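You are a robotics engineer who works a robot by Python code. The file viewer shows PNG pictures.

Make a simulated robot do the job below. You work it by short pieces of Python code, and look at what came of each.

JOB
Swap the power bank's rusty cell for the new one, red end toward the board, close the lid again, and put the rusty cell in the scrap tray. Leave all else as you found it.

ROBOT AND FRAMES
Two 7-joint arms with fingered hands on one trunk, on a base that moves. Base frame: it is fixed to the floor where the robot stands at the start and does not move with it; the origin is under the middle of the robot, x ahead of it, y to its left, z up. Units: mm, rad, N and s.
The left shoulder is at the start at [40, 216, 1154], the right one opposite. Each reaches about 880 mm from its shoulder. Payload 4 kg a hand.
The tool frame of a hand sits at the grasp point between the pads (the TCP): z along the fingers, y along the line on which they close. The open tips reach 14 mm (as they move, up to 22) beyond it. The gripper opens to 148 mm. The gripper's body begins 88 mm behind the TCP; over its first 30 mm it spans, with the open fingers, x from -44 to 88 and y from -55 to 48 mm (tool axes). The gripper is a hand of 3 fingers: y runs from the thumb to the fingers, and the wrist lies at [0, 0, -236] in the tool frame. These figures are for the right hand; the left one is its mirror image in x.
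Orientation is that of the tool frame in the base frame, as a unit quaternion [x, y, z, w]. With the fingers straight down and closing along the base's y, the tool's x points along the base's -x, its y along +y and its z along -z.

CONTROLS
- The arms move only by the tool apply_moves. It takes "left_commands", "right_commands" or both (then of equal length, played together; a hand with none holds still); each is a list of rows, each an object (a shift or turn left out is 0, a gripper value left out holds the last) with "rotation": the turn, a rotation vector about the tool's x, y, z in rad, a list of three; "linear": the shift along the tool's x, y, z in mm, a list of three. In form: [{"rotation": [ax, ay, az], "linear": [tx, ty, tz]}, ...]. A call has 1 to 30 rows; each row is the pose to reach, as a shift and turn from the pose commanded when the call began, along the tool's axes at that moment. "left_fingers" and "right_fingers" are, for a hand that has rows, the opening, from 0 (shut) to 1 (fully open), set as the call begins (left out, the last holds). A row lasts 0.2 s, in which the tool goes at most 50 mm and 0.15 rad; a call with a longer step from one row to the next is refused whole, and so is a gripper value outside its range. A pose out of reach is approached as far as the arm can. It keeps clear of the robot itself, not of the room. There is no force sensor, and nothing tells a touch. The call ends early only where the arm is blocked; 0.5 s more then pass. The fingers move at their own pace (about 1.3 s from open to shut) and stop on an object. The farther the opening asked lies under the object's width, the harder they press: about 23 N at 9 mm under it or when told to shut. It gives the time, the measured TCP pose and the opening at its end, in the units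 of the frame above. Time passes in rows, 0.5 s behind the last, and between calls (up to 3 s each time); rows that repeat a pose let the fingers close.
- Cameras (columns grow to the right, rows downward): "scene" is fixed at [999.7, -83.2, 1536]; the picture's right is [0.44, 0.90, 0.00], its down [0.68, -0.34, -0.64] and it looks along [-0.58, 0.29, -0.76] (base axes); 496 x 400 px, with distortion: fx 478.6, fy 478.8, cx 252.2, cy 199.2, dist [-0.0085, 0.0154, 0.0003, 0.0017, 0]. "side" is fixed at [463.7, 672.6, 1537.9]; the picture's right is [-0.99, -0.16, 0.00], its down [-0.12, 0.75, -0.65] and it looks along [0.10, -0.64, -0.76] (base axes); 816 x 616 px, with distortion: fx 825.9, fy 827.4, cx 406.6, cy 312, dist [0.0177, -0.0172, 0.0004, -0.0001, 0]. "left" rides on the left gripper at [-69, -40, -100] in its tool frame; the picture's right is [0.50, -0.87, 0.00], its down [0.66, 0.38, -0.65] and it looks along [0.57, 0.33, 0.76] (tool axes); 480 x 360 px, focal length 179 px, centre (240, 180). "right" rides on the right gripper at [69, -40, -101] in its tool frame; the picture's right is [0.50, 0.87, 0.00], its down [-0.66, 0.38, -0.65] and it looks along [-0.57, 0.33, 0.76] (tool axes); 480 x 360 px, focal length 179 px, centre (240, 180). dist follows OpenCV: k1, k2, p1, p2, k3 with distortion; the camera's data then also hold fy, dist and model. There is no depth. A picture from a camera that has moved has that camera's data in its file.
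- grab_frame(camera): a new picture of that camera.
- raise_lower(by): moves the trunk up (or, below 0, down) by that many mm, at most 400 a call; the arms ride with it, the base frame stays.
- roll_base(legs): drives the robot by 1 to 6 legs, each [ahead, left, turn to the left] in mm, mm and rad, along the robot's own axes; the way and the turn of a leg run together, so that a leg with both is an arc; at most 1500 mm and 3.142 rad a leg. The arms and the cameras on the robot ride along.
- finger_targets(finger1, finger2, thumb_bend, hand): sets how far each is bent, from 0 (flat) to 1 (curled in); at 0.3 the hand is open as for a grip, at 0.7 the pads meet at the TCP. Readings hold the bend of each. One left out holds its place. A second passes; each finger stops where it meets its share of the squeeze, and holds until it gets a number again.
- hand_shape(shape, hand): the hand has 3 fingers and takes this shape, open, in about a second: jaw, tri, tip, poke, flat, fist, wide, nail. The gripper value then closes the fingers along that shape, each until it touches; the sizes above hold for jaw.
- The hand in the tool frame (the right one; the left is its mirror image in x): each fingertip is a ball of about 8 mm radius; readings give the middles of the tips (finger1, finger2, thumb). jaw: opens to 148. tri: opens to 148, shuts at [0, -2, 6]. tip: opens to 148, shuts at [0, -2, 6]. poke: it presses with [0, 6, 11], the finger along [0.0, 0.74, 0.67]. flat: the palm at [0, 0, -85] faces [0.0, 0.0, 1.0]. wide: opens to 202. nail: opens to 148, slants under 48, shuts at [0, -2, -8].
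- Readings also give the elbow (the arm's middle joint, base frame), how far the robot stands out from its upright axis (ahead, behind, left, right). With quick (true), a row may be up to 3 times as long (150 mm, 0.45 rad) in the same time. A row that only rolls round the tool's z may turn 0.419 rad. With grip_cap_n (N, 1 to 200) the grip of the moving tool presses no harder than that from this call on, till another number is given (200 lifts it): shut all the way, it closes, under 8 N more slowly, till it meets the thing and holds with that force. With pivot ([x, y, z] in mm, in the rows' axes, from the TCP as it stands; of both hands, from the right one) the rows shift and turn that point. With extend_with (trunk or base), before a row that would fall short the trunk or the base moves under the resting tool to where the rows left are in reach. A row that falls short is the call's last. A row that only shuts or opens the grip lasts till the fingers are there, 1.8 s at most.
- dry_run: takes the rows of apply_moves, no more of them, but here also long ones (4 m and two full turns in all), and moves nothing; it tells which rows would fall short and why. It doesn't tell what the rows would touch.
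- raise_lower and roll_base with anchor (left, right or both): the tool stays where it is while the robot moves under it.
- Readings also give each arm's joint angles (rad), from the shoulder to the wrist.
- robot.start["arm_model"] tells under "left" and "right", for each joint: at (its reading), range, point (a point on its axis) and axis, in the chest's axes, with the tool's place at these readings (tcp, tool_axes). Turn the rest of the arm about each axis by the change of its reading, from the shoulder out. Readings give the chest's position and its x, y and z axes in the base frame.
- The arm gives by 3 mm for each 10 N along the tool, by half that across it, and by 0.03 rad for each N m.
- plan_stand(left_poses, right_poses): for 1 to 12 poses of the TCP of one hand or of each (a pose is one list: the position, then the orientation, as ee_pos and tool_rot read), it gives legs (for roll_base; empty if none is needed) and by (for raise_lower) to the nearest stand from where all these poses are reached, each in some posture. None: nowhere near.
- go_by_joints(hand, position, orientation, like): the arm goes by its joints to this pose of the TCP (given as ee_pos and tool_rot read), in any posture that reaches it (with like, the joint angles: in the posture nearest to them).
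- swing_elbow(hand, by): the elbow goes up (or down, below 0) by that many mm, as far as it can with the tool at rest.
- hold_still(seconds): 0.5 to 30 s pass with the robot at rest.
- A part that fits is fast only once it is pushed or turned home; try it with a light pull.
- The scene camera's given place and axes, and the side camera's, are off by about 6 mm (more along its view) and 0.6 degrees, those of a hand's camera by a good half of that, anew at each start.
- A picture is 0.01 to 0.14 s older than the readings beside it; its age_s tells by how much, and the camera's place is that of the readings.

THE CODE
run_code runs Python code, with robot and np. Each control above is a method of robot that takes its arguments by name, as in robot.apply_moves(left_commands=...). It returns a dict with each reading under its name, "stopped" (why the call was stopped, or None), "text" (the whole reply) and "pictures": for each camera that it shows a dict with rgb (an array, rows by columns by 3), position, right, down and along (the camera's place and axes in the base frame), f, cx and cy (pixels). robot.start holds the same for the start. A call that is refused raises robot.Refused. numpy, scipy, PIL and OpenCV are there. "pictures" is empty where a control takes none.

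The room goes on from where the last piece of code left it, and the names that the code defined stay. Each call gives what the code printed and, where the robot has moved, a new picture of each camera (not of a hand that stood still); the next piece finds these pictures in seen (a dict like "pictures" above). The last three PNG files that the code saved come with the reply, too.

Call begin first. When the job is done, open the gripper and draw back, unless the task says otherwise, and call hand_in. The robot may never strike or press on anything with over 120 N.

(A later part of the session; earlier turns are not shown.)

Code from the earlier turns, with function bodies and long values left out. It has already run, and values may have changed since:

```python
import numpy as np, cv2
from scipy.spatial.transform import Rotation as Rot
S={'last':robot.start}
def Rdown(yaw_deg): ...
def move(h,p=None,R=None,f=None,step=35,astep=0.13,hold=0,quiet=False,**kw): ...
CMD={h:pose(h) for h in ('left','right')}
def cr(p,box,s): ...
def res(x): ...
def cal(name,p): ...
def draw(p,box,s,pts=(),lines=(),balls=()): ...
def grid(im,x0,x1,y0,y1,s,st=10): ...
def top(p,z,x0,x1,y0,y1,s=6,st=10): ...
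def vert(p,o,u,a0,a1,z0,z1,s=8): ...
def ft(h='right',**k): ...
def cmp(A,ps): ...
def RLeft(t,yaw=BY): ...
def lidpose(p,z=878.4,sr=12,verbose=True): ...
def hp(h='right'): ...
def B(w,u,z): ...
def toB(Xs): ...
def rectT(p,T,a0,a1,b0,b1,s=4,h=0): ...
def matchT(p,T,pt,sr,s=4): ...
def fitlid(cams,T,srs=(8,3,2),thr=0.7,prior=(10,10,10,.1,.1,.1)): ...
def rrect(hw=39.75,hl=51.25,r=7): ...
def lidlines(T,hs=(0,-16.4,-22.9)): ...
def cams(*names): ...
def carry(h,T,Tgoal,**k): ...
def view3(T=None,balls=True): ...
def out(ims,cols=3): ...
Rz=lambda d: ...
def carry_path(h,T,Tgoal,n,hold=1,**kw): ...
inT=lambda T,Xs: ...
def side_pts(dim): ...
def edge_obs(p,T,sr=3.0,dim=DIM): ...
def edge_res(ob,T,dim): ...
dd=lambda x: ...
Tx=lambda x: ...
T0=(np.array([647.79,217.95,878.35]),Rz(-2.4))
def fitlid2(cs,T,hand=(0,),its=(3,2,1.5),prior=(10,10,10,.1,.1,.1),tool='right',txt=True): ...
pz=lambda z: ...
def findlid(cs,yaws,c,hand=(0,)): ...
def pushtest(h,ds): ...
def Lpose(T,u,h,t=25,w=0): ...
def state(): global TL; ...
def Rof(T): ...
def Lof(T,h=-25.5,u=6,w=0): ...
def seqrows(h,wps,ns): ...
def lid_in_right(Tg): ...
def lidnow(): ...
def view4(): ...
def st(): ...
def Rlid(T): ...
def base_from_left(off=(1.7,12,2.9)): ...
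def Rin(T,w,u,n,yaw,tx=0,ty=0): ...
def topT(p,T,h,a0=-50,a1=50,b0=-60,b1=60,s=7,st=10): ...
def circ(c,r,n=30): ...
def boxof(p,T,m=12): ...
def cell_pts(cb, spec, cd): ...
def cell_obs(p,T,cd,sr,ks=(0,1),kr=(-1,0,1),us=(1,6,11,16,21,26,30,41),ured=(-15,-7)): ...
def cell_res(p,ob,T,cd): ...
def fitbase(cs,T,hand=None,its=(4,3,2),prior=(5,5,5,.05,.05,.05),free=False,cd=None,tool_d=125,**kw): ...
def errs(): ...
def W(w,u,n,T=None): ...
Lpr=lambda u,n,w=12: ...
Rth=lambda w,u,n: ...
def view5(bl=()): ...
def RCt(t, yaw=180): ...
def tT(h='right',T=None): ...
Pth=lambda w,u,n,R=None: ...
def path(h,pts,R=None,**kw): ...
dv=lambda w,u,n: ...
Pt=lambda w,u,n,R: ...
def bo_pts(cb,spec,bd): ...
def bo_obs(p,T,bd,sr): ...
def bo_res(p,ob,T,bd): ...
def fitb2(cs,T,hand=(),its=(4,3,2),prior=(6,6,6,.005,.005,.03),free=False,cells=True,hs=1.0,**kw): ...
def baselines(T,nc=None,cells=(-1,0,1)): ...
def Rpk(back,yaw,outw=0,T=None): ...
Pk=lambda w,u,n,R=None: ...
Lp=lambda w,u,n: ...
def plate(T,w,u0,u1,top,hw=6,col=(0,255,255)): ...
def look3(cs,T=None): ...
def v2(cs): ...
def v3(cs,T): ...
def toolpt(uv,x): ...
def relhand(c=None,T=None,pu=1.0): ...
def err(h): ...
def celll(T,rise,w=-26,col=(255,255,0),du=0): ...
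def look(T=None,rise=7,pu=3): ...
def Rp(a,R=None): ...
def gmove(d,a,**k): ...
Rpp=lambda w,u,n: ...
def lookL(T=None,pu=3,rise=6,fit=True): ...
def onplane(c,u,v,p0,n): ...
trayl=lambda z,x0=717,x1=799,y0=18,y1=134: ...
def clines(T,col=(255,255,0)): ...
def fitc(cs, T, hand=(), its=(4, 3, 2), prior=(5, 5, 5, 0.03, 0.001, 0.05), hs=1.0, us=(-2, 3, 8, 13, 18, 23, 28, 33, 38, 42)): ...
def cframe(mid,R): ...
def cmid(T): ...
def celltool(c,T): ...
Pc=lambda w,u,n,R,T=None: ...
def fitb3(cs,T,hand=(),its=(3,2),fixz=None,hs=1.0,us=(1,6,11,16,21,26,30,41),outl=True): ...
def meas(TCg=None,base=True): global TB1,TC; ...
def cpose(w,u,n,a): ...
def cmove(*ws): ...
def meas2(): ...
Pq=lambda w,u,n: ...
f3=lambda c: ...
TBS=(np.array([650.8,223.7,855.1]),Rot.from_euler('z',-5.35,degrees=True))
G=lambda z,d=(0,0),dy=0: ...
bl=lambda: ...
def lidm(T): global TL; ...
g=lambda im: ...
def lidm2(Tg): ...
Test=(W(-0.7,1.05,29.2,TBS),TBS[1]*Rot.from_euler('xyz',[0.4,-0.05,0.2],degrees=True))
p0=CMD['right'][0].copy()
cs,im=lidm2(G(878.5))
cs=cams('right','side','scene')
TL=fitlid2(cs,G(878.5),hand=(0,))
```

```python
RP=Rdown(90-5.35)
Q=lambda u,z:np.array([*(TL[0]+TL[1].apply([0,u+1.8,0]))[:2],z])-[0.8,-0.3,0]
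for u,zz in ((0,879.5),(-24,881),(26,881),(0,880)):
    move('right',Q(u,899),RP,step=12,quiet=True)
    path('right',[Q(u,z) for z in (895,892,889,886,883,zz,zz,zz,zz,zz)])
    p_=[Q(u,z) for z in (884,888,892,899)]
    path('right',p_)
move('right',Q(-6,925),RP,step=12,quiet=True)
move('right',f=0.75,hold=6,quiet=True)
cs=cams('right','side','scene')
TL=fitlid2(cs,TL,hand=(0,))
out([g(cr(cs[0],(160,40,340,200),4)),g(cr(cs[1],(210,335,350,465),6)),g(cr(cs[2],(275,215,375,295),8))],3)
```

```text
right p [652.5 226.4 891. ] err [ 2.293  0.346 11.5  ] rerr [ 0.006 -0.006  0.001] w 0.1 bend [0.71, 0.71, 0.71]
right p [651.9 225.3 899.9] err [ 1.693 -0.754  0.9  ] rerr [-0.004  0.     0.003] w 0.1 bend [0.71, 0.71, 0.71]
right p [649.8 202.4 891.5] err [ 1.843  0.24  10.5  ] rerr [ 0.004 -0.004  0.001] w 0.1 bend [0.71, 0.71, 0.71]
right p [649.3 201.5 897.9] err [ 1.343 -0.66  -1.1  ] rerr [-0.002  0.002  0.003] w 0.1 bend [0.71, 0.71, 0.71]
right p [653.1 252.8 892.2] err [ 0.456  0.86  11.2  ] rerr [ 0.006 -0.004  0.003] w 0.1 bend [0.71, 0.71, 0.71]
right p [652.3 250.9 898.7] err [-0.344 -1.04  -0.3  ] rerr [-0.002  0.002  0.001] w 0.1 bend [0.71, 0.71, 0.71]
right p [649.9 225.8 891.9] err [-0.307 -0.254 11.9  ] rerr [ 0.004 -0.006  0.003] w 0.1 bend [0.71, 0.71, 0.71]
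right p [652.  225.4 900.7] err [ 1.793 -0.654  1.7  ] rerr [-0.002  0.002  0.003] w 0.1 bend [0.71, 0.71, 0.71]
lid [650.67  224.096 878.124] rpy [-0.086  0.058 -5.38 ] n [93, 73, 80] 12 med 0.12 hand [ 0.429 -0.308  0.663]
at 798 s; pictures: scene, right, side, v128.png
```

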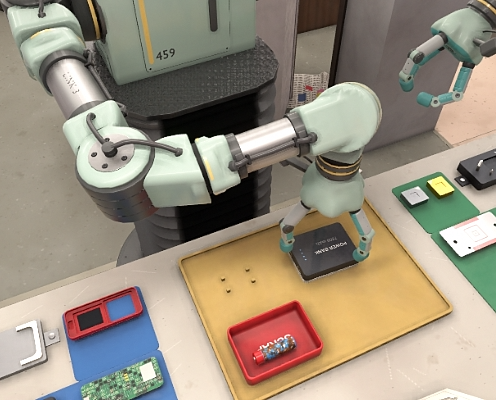

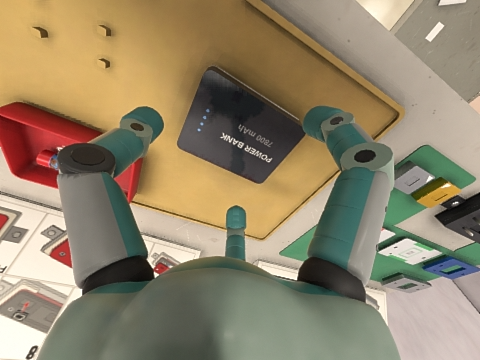

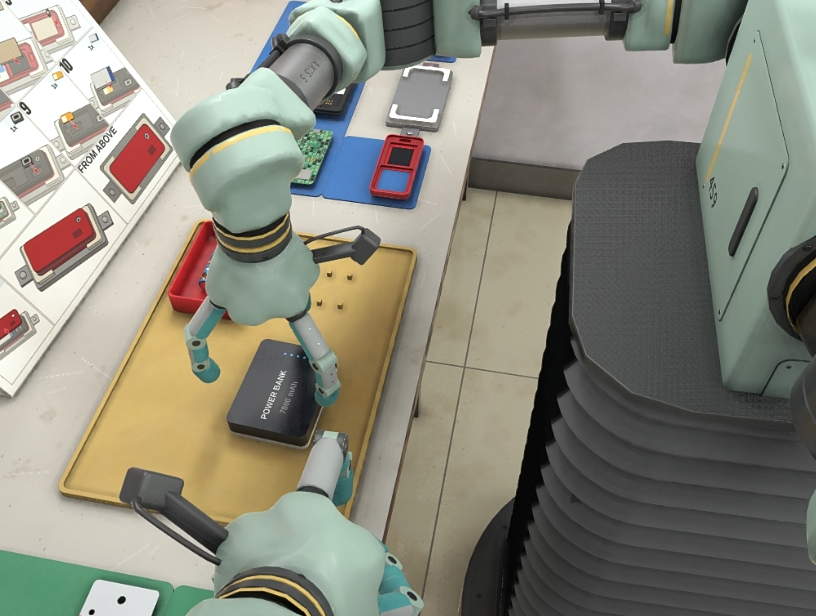

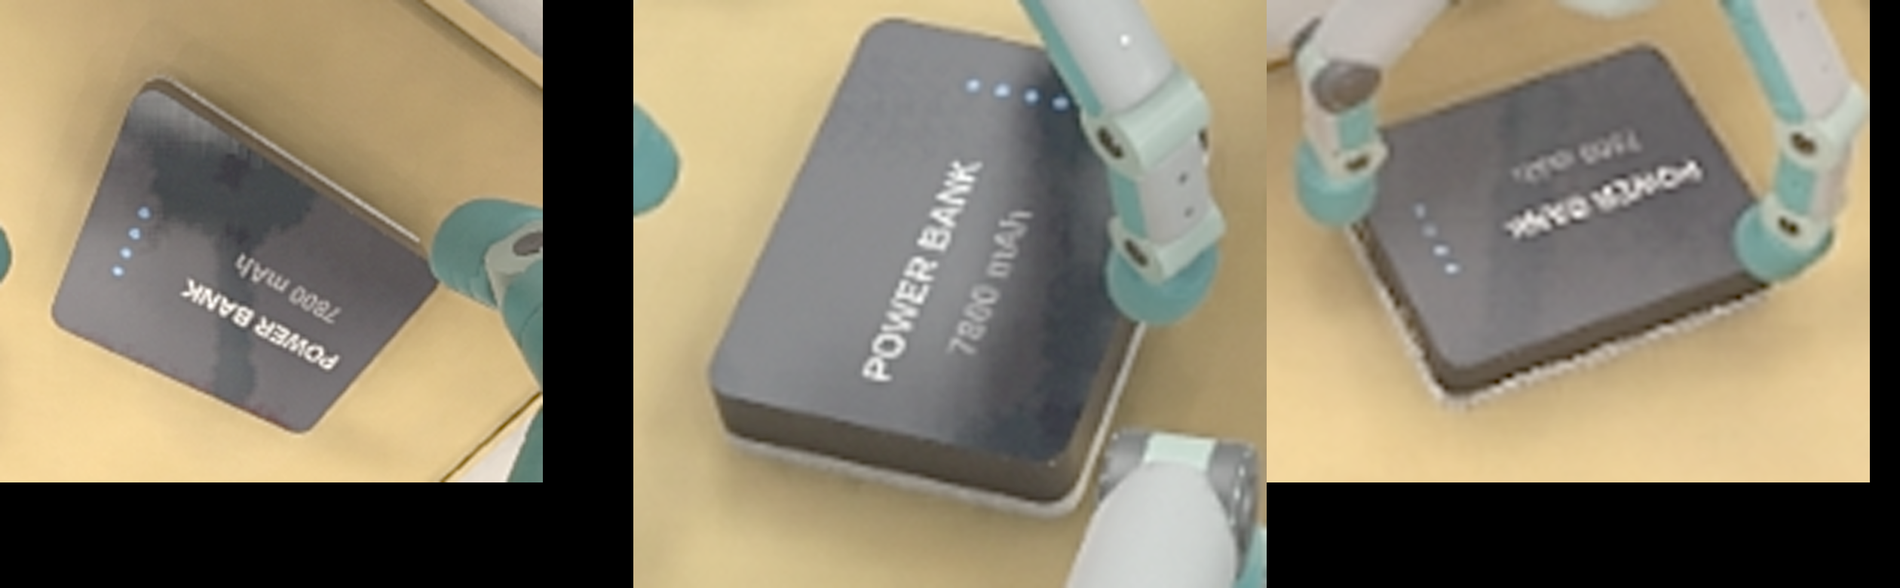

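```python
pL=TL[0]+TL[1].apply([-0.4,-5,0])
move('right',np.array([pL[0],pL[1],886.]),RP,step=10,quiet=True)
move('right',np.array([pL[0],pL[1],877.]),RP,step=4,hold=1)
move('right',f=0.0,hold=6); print(S['last']['right_fingertips'])
c0=cams('right','side','scene')
TL=fitlid2(c0,TL,hand=(0,))
move('right',CMD['right'][0]+[0,0,8],step=2,hold=2); print(S['last']['right_fingertips'])
c1=cams('right','side','scene')
TL1=fitlid2(c1,(TL[0]+[0,0,7],TL[1]),hand=(0,))
f3=lambda c:[g(cr(c[0],(160,55,320,160),5)),g(cr(c[1],(210,365,350,465),6)),g(cr(c[2],(275,220,375,295),8))]
out(f3(c0)+f3(c1),3)
```

```text
right p [651.2 219.5 877.2] err [1.397 0.345 0.2  ] rerr [-0.002  0.002  0.001] w 107.7 bend [0.4, 0.4, 0.41]
right p [651.2 219.4 876.8] err [ 1.397  0.245 -0.2  ] rerr [0.    0.004 0.003] w 86.2 bend [0.47, 0.47, 0.46]
[[44.3, 24.1, 6.7], [-45.0, 25.0, 6.1], [-0.3, -50.6, 6.1]]
lid [651.023 224.57  878.335] rpy [-0.213  0.223 -5.12 ] n [74, 50, 29] 11 med 0.14 hand [ 0.351 -0.244  1.36 ]
right p [650.3 219.5 885.6] err [0.497 0.345 0.6  ] rerr [-0.004  0.004  0.003] w 86.2 bend [0.47, 0.47, 0.47]
[[44.3, 24.1, 6.7], [-44.8, 26.1, 6.1], [-0.3, -50.6, 6.1]]
lid [651.006 225.026 885.906] rpy [-0.355 -0.012 -5.121] n [77, 50, 30] 11 med 0.12 hand [-1.422 -0.614  0.889]
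at 804 s; pictures: scene, right, side, v129.png
```

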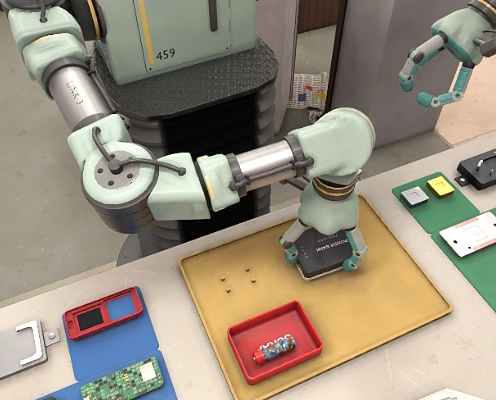

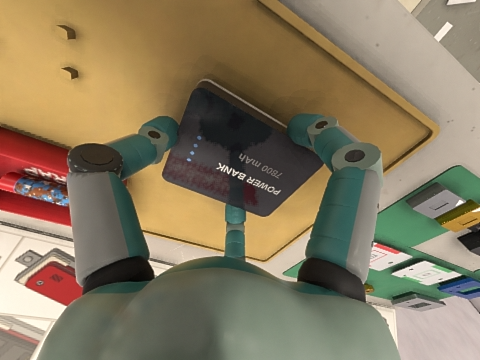

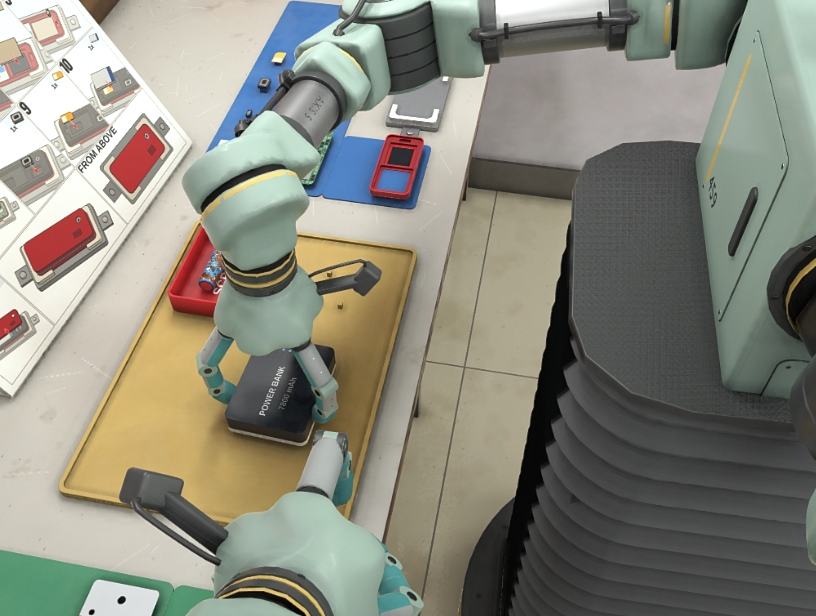

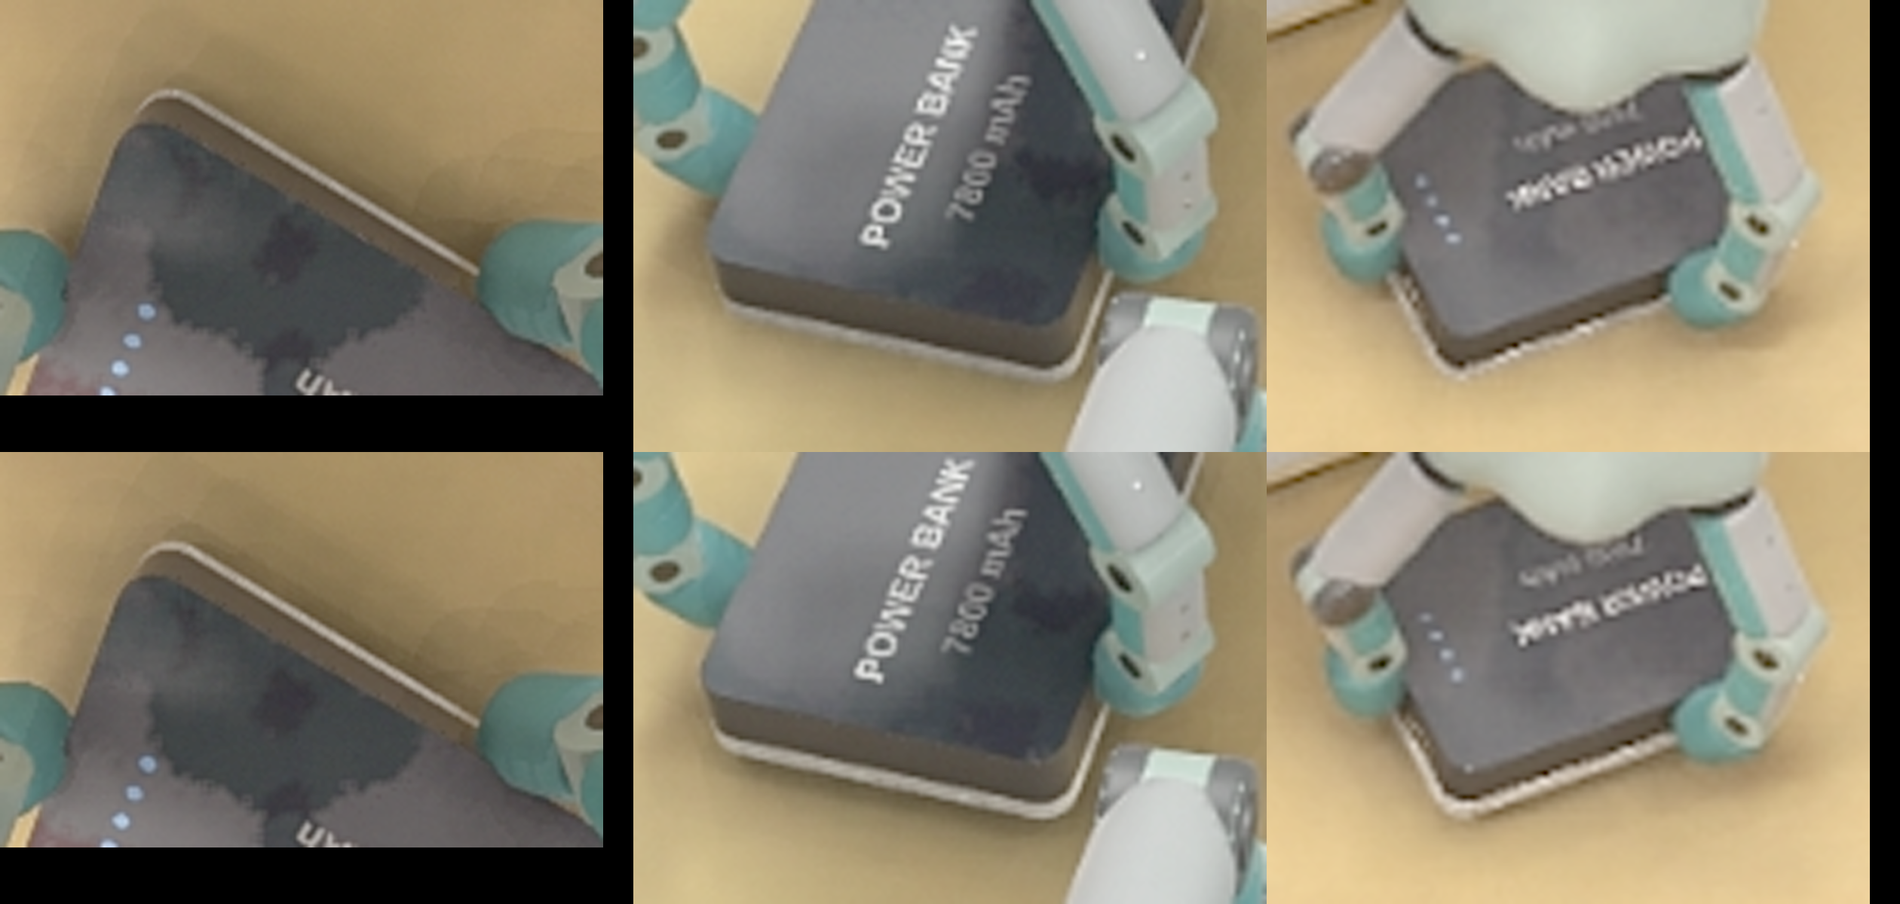

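```python
Tg=(T0[0]*[1,1,0]+[0,0,885.9],Rot.from_euler('z',-2.4,degrees=True))
carry_path('right',TL1,Tg,5)
p0=CMD['right'][0].copy()
path('right',[p0-[0,0,k] for k in (2,4,5.5,7,8,9,9,9)])
move('right',f=0.78,hold=5,quiet=True)
move('right',p0+[0,0,50],step=10,quiet=True)
cs=cams('right','side','scene')
TL=fitlid2(cs,T0,hand=(0,))
move('right',np.array([600,120,1030.]),Rdown(150),quiet=True)
move('right',np.array([520,-110,1060.]),Rdown(210),f=1.0,quiet=True)
move('left',np.array([490,470,1070.]),f=1.0,hold=4,quiet=True)
r=robot.hold_still(seconds=2); S['last']=r
cs=cams('side','scene')
TL=fitlid2(cs,TL,hand=())
st=robot.start['pictures']
out([cr(st['side'],(40,0,500,560),2),cr(cs[0],(40,0,500,560),2)],2)
out([cr(st['scene'],(0,150,496,400),3),cr(cs[1],(0,150,496,400),3)],1)
print(r['text'])
```

```text
right p [646.8 210.  887.3] err [-0.067 -2.035  2.343] rerr [-0.004  0.    -0.008] w 86.1 bend [0.46, 0.47, 0.47]
right p [647.4 212.  877.9] err [ 0.533 -0.035  1.943] rerr [-0.004  0.002 -0.008] w 86.1 bend [0.46, 0.46, 0.47]
lid [647.941 217.406 878.118] rpy [-0.1    0.045 -3.054] n [79, 80, 80] 12 med 0.11 hand [-0.829 -1.364  0.255]
lid [647.92  217.4   878.134] rpy [-0.14  -0.088 -3.01 ] n [100, 88] 6 med 0.15 hand []
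time_s: 819.6
left_ee_pos: [491.4, 468.6, 1070.4]
left_tool_rot: [-0.002, 0.924, -0.382, 0.0]
left_grip_width: 147.1
left_shape: nail
left_bend: [0.3, 0.3, 0.3]
left_fingertips: [[-70.4, 41.1, 5.4], [70.3, 41.6, 6.5], [-0.2, -81.5, 5.4]]
left_joint angles: [1.716, 1.599, -1.422, 2.056, -1.283, 1.728, -1.576]
left_elbow: [235.5, 731.2, 1164.2]
right_ee_pos: [520.3, -110.3, 1060.6]
right_tool_rot: [0.866, -0.5, -0.002, -0.001]
right_grip_width: 147.3
right_shape: tri
right_bend: [0.3, 0.3, 0.3]
right_fingertips: [[71.0, 41.1, 6.0], [-71.5, 41.7, 5.5], [-0.2, -81.9, 6.2]]
right_joint angles: [1.981, 1.026, -1.534, 2.276, -1.888, 2.128, 0.03]
right_elbow: [413.8, -365.7, 1245.1]
trunk travel left (down, up): [-326.0, 180.0]
robot x, y, heading: [178.2, 151.8, 0.001]
stands out: [439.0, 276.0, 648.0, 577.0]
chest position: [180.7, 147.1, 1156.3]
chest axes: [[1.0, 0.0004, -0.0029], [-0.0004, 1.0, -0.0007], [0.0029, 0.0007, 1.0]]
at 820 s; pictures: scene, right, left, side, v130.png, v131.png
```

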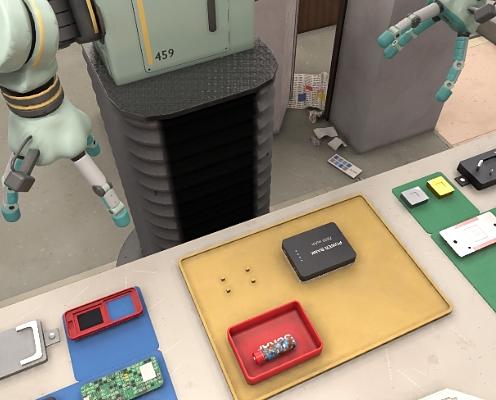

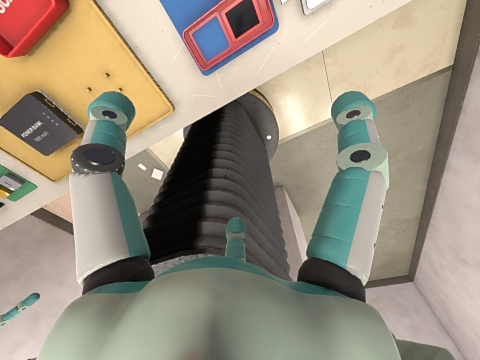

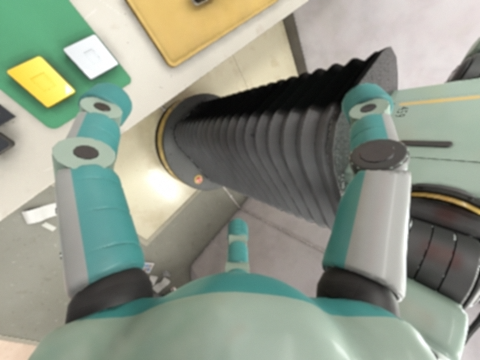

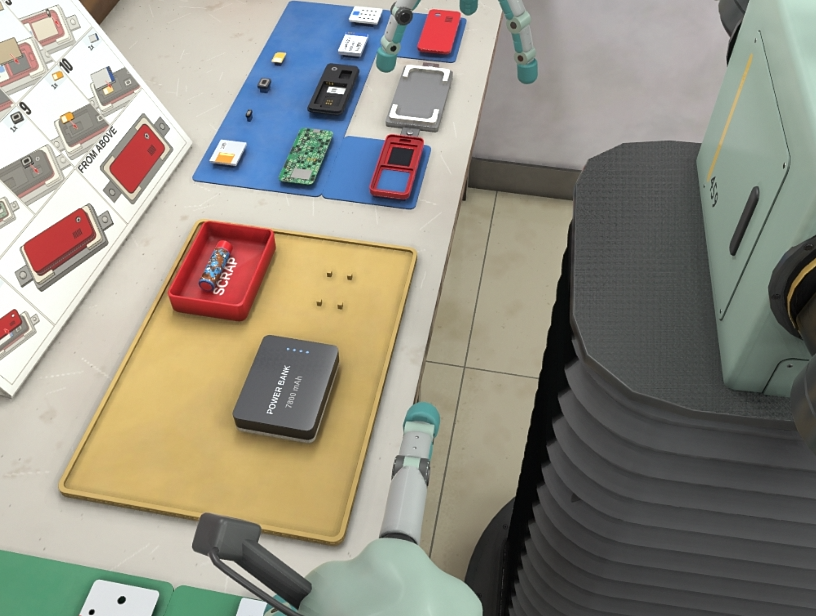

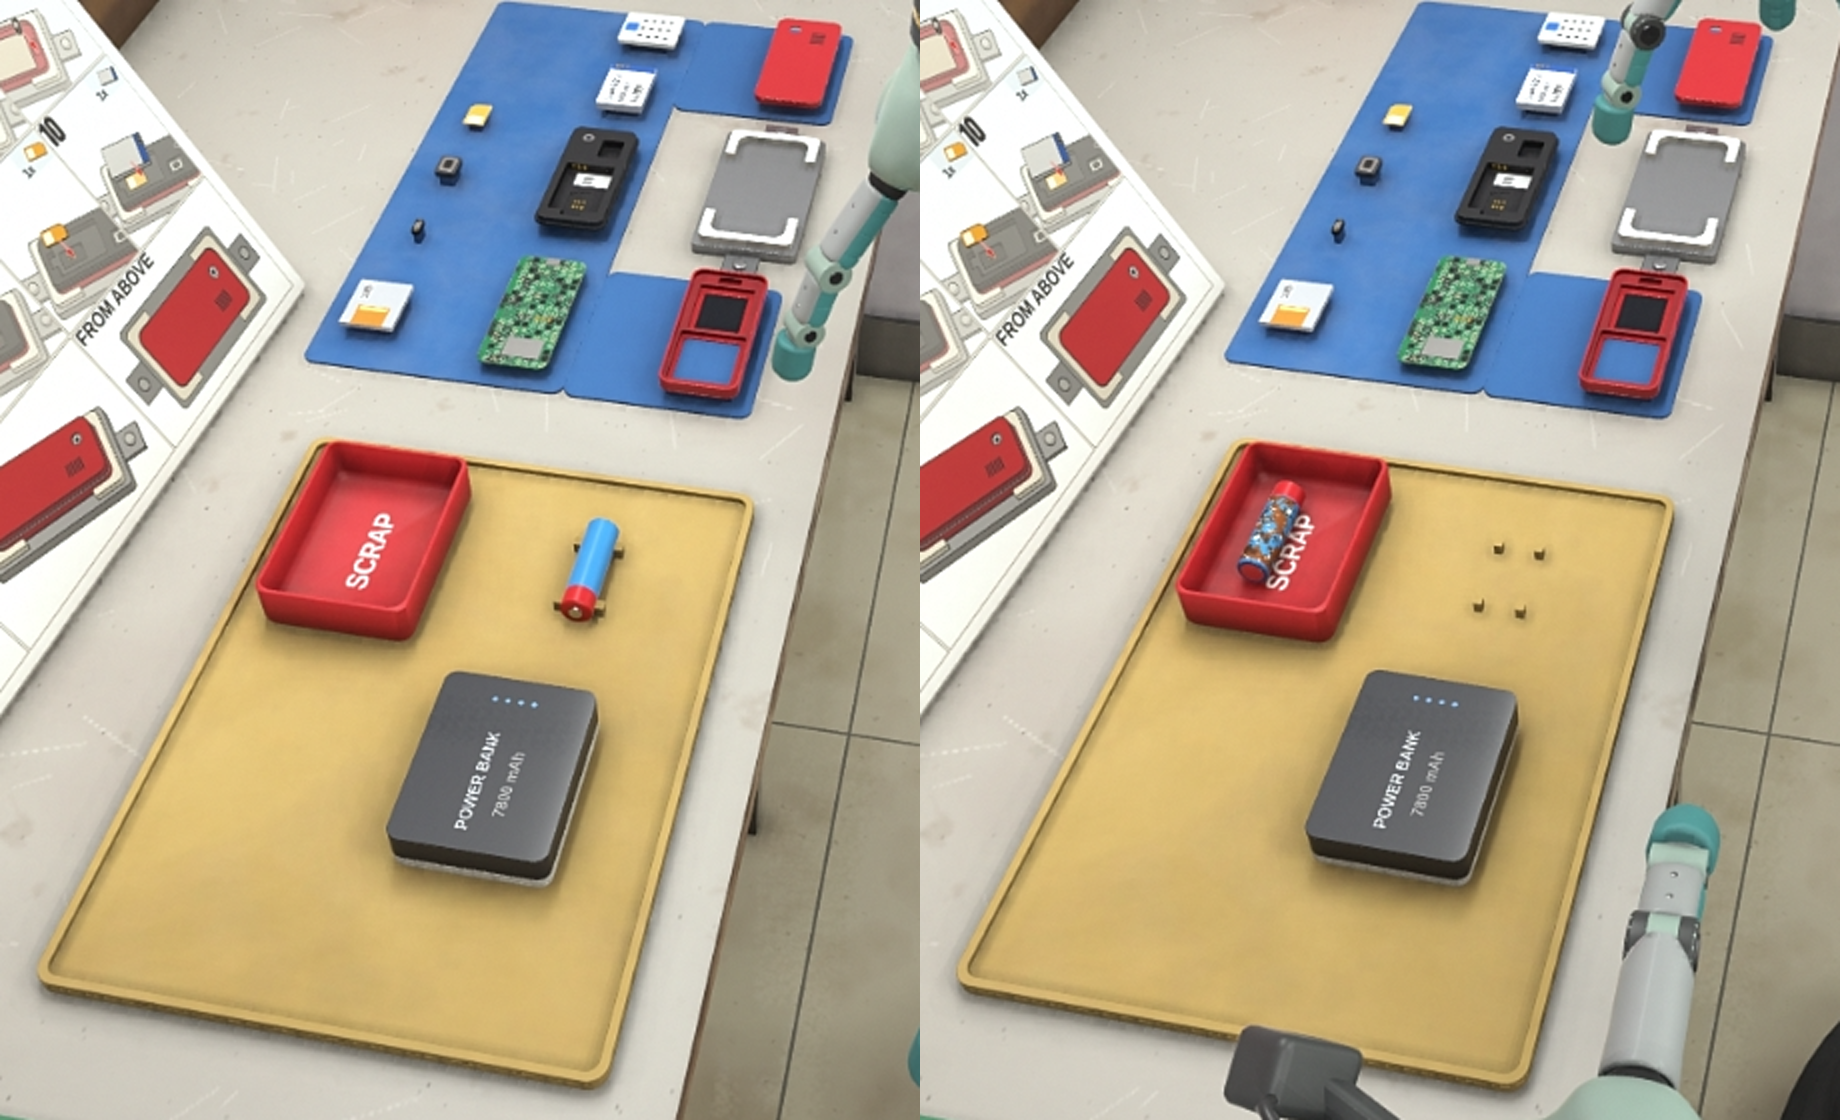

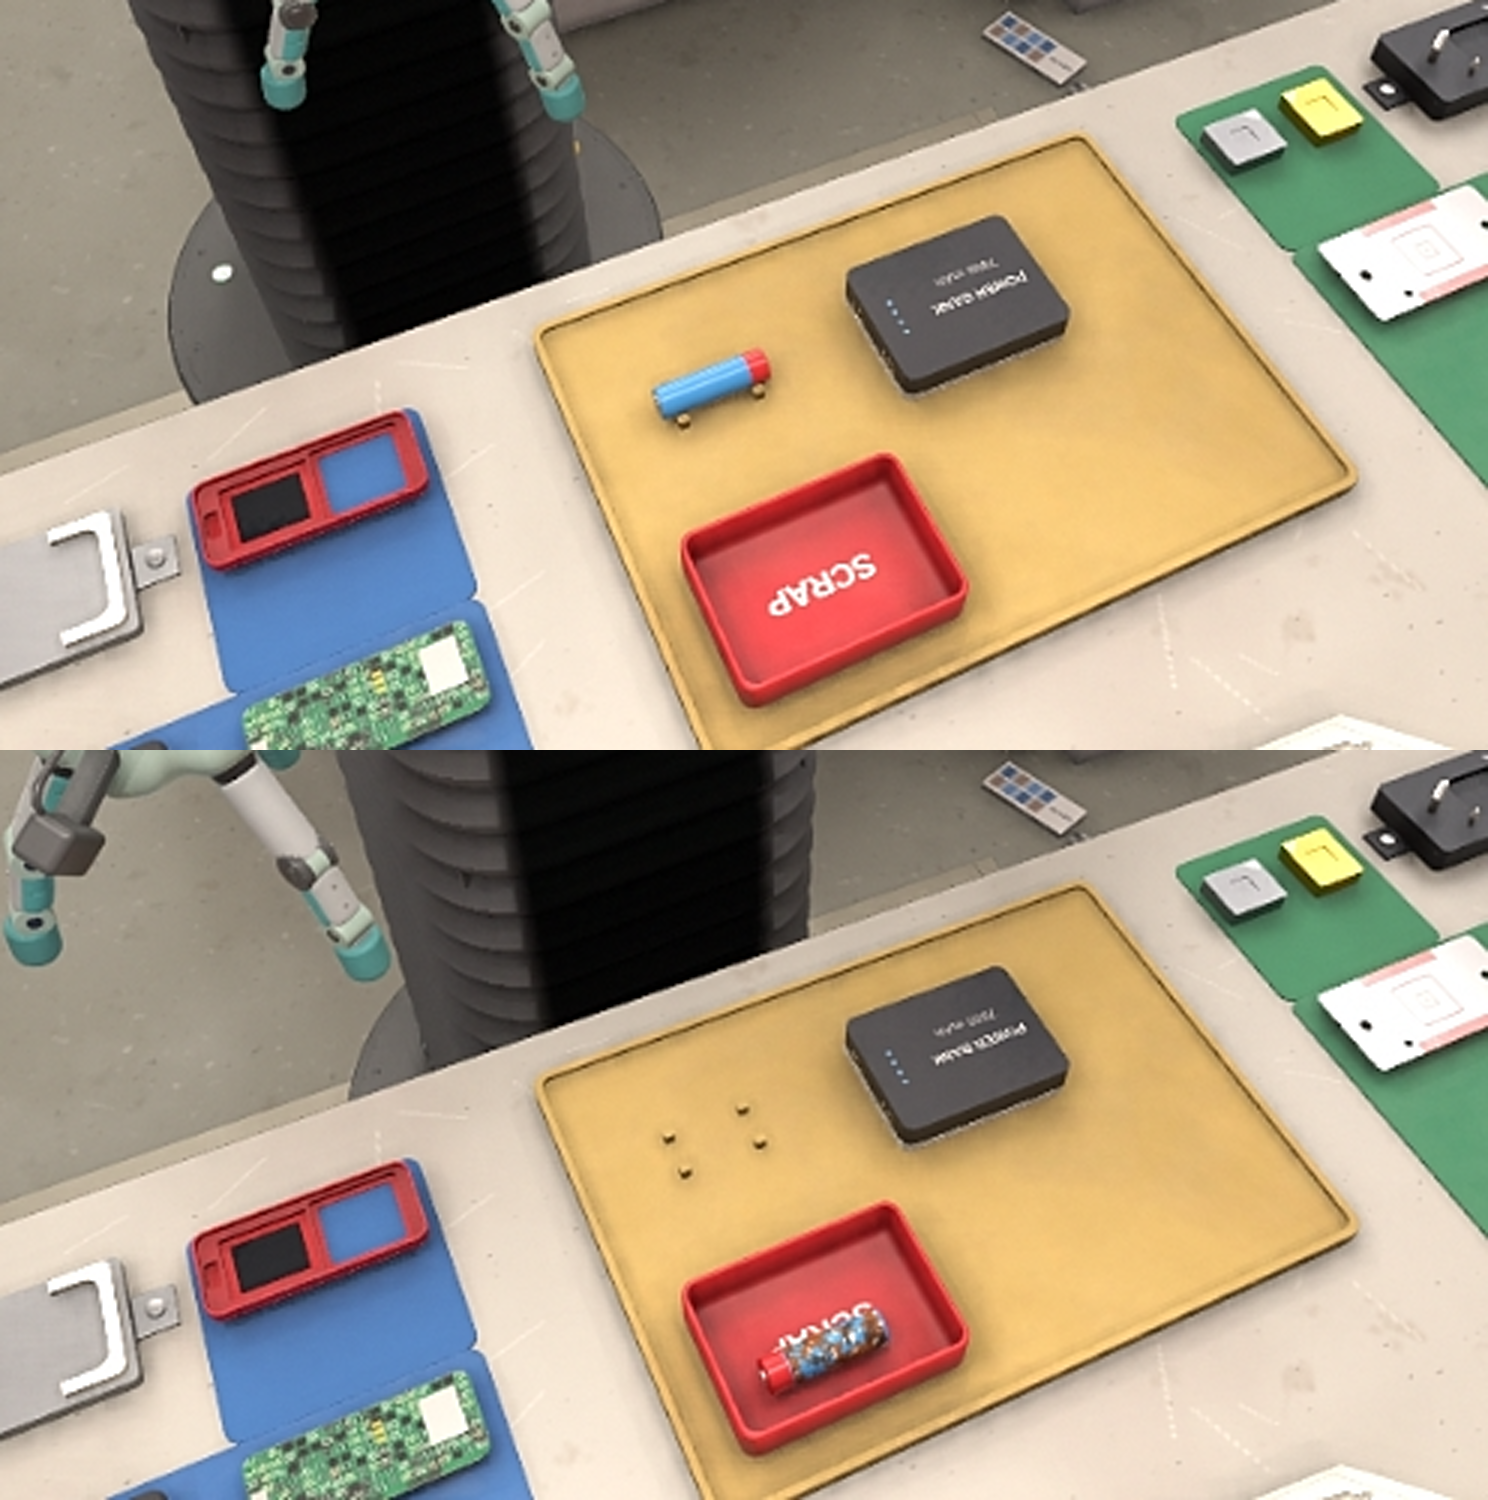

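Request:
hand_in()

```text
Handed in.
```

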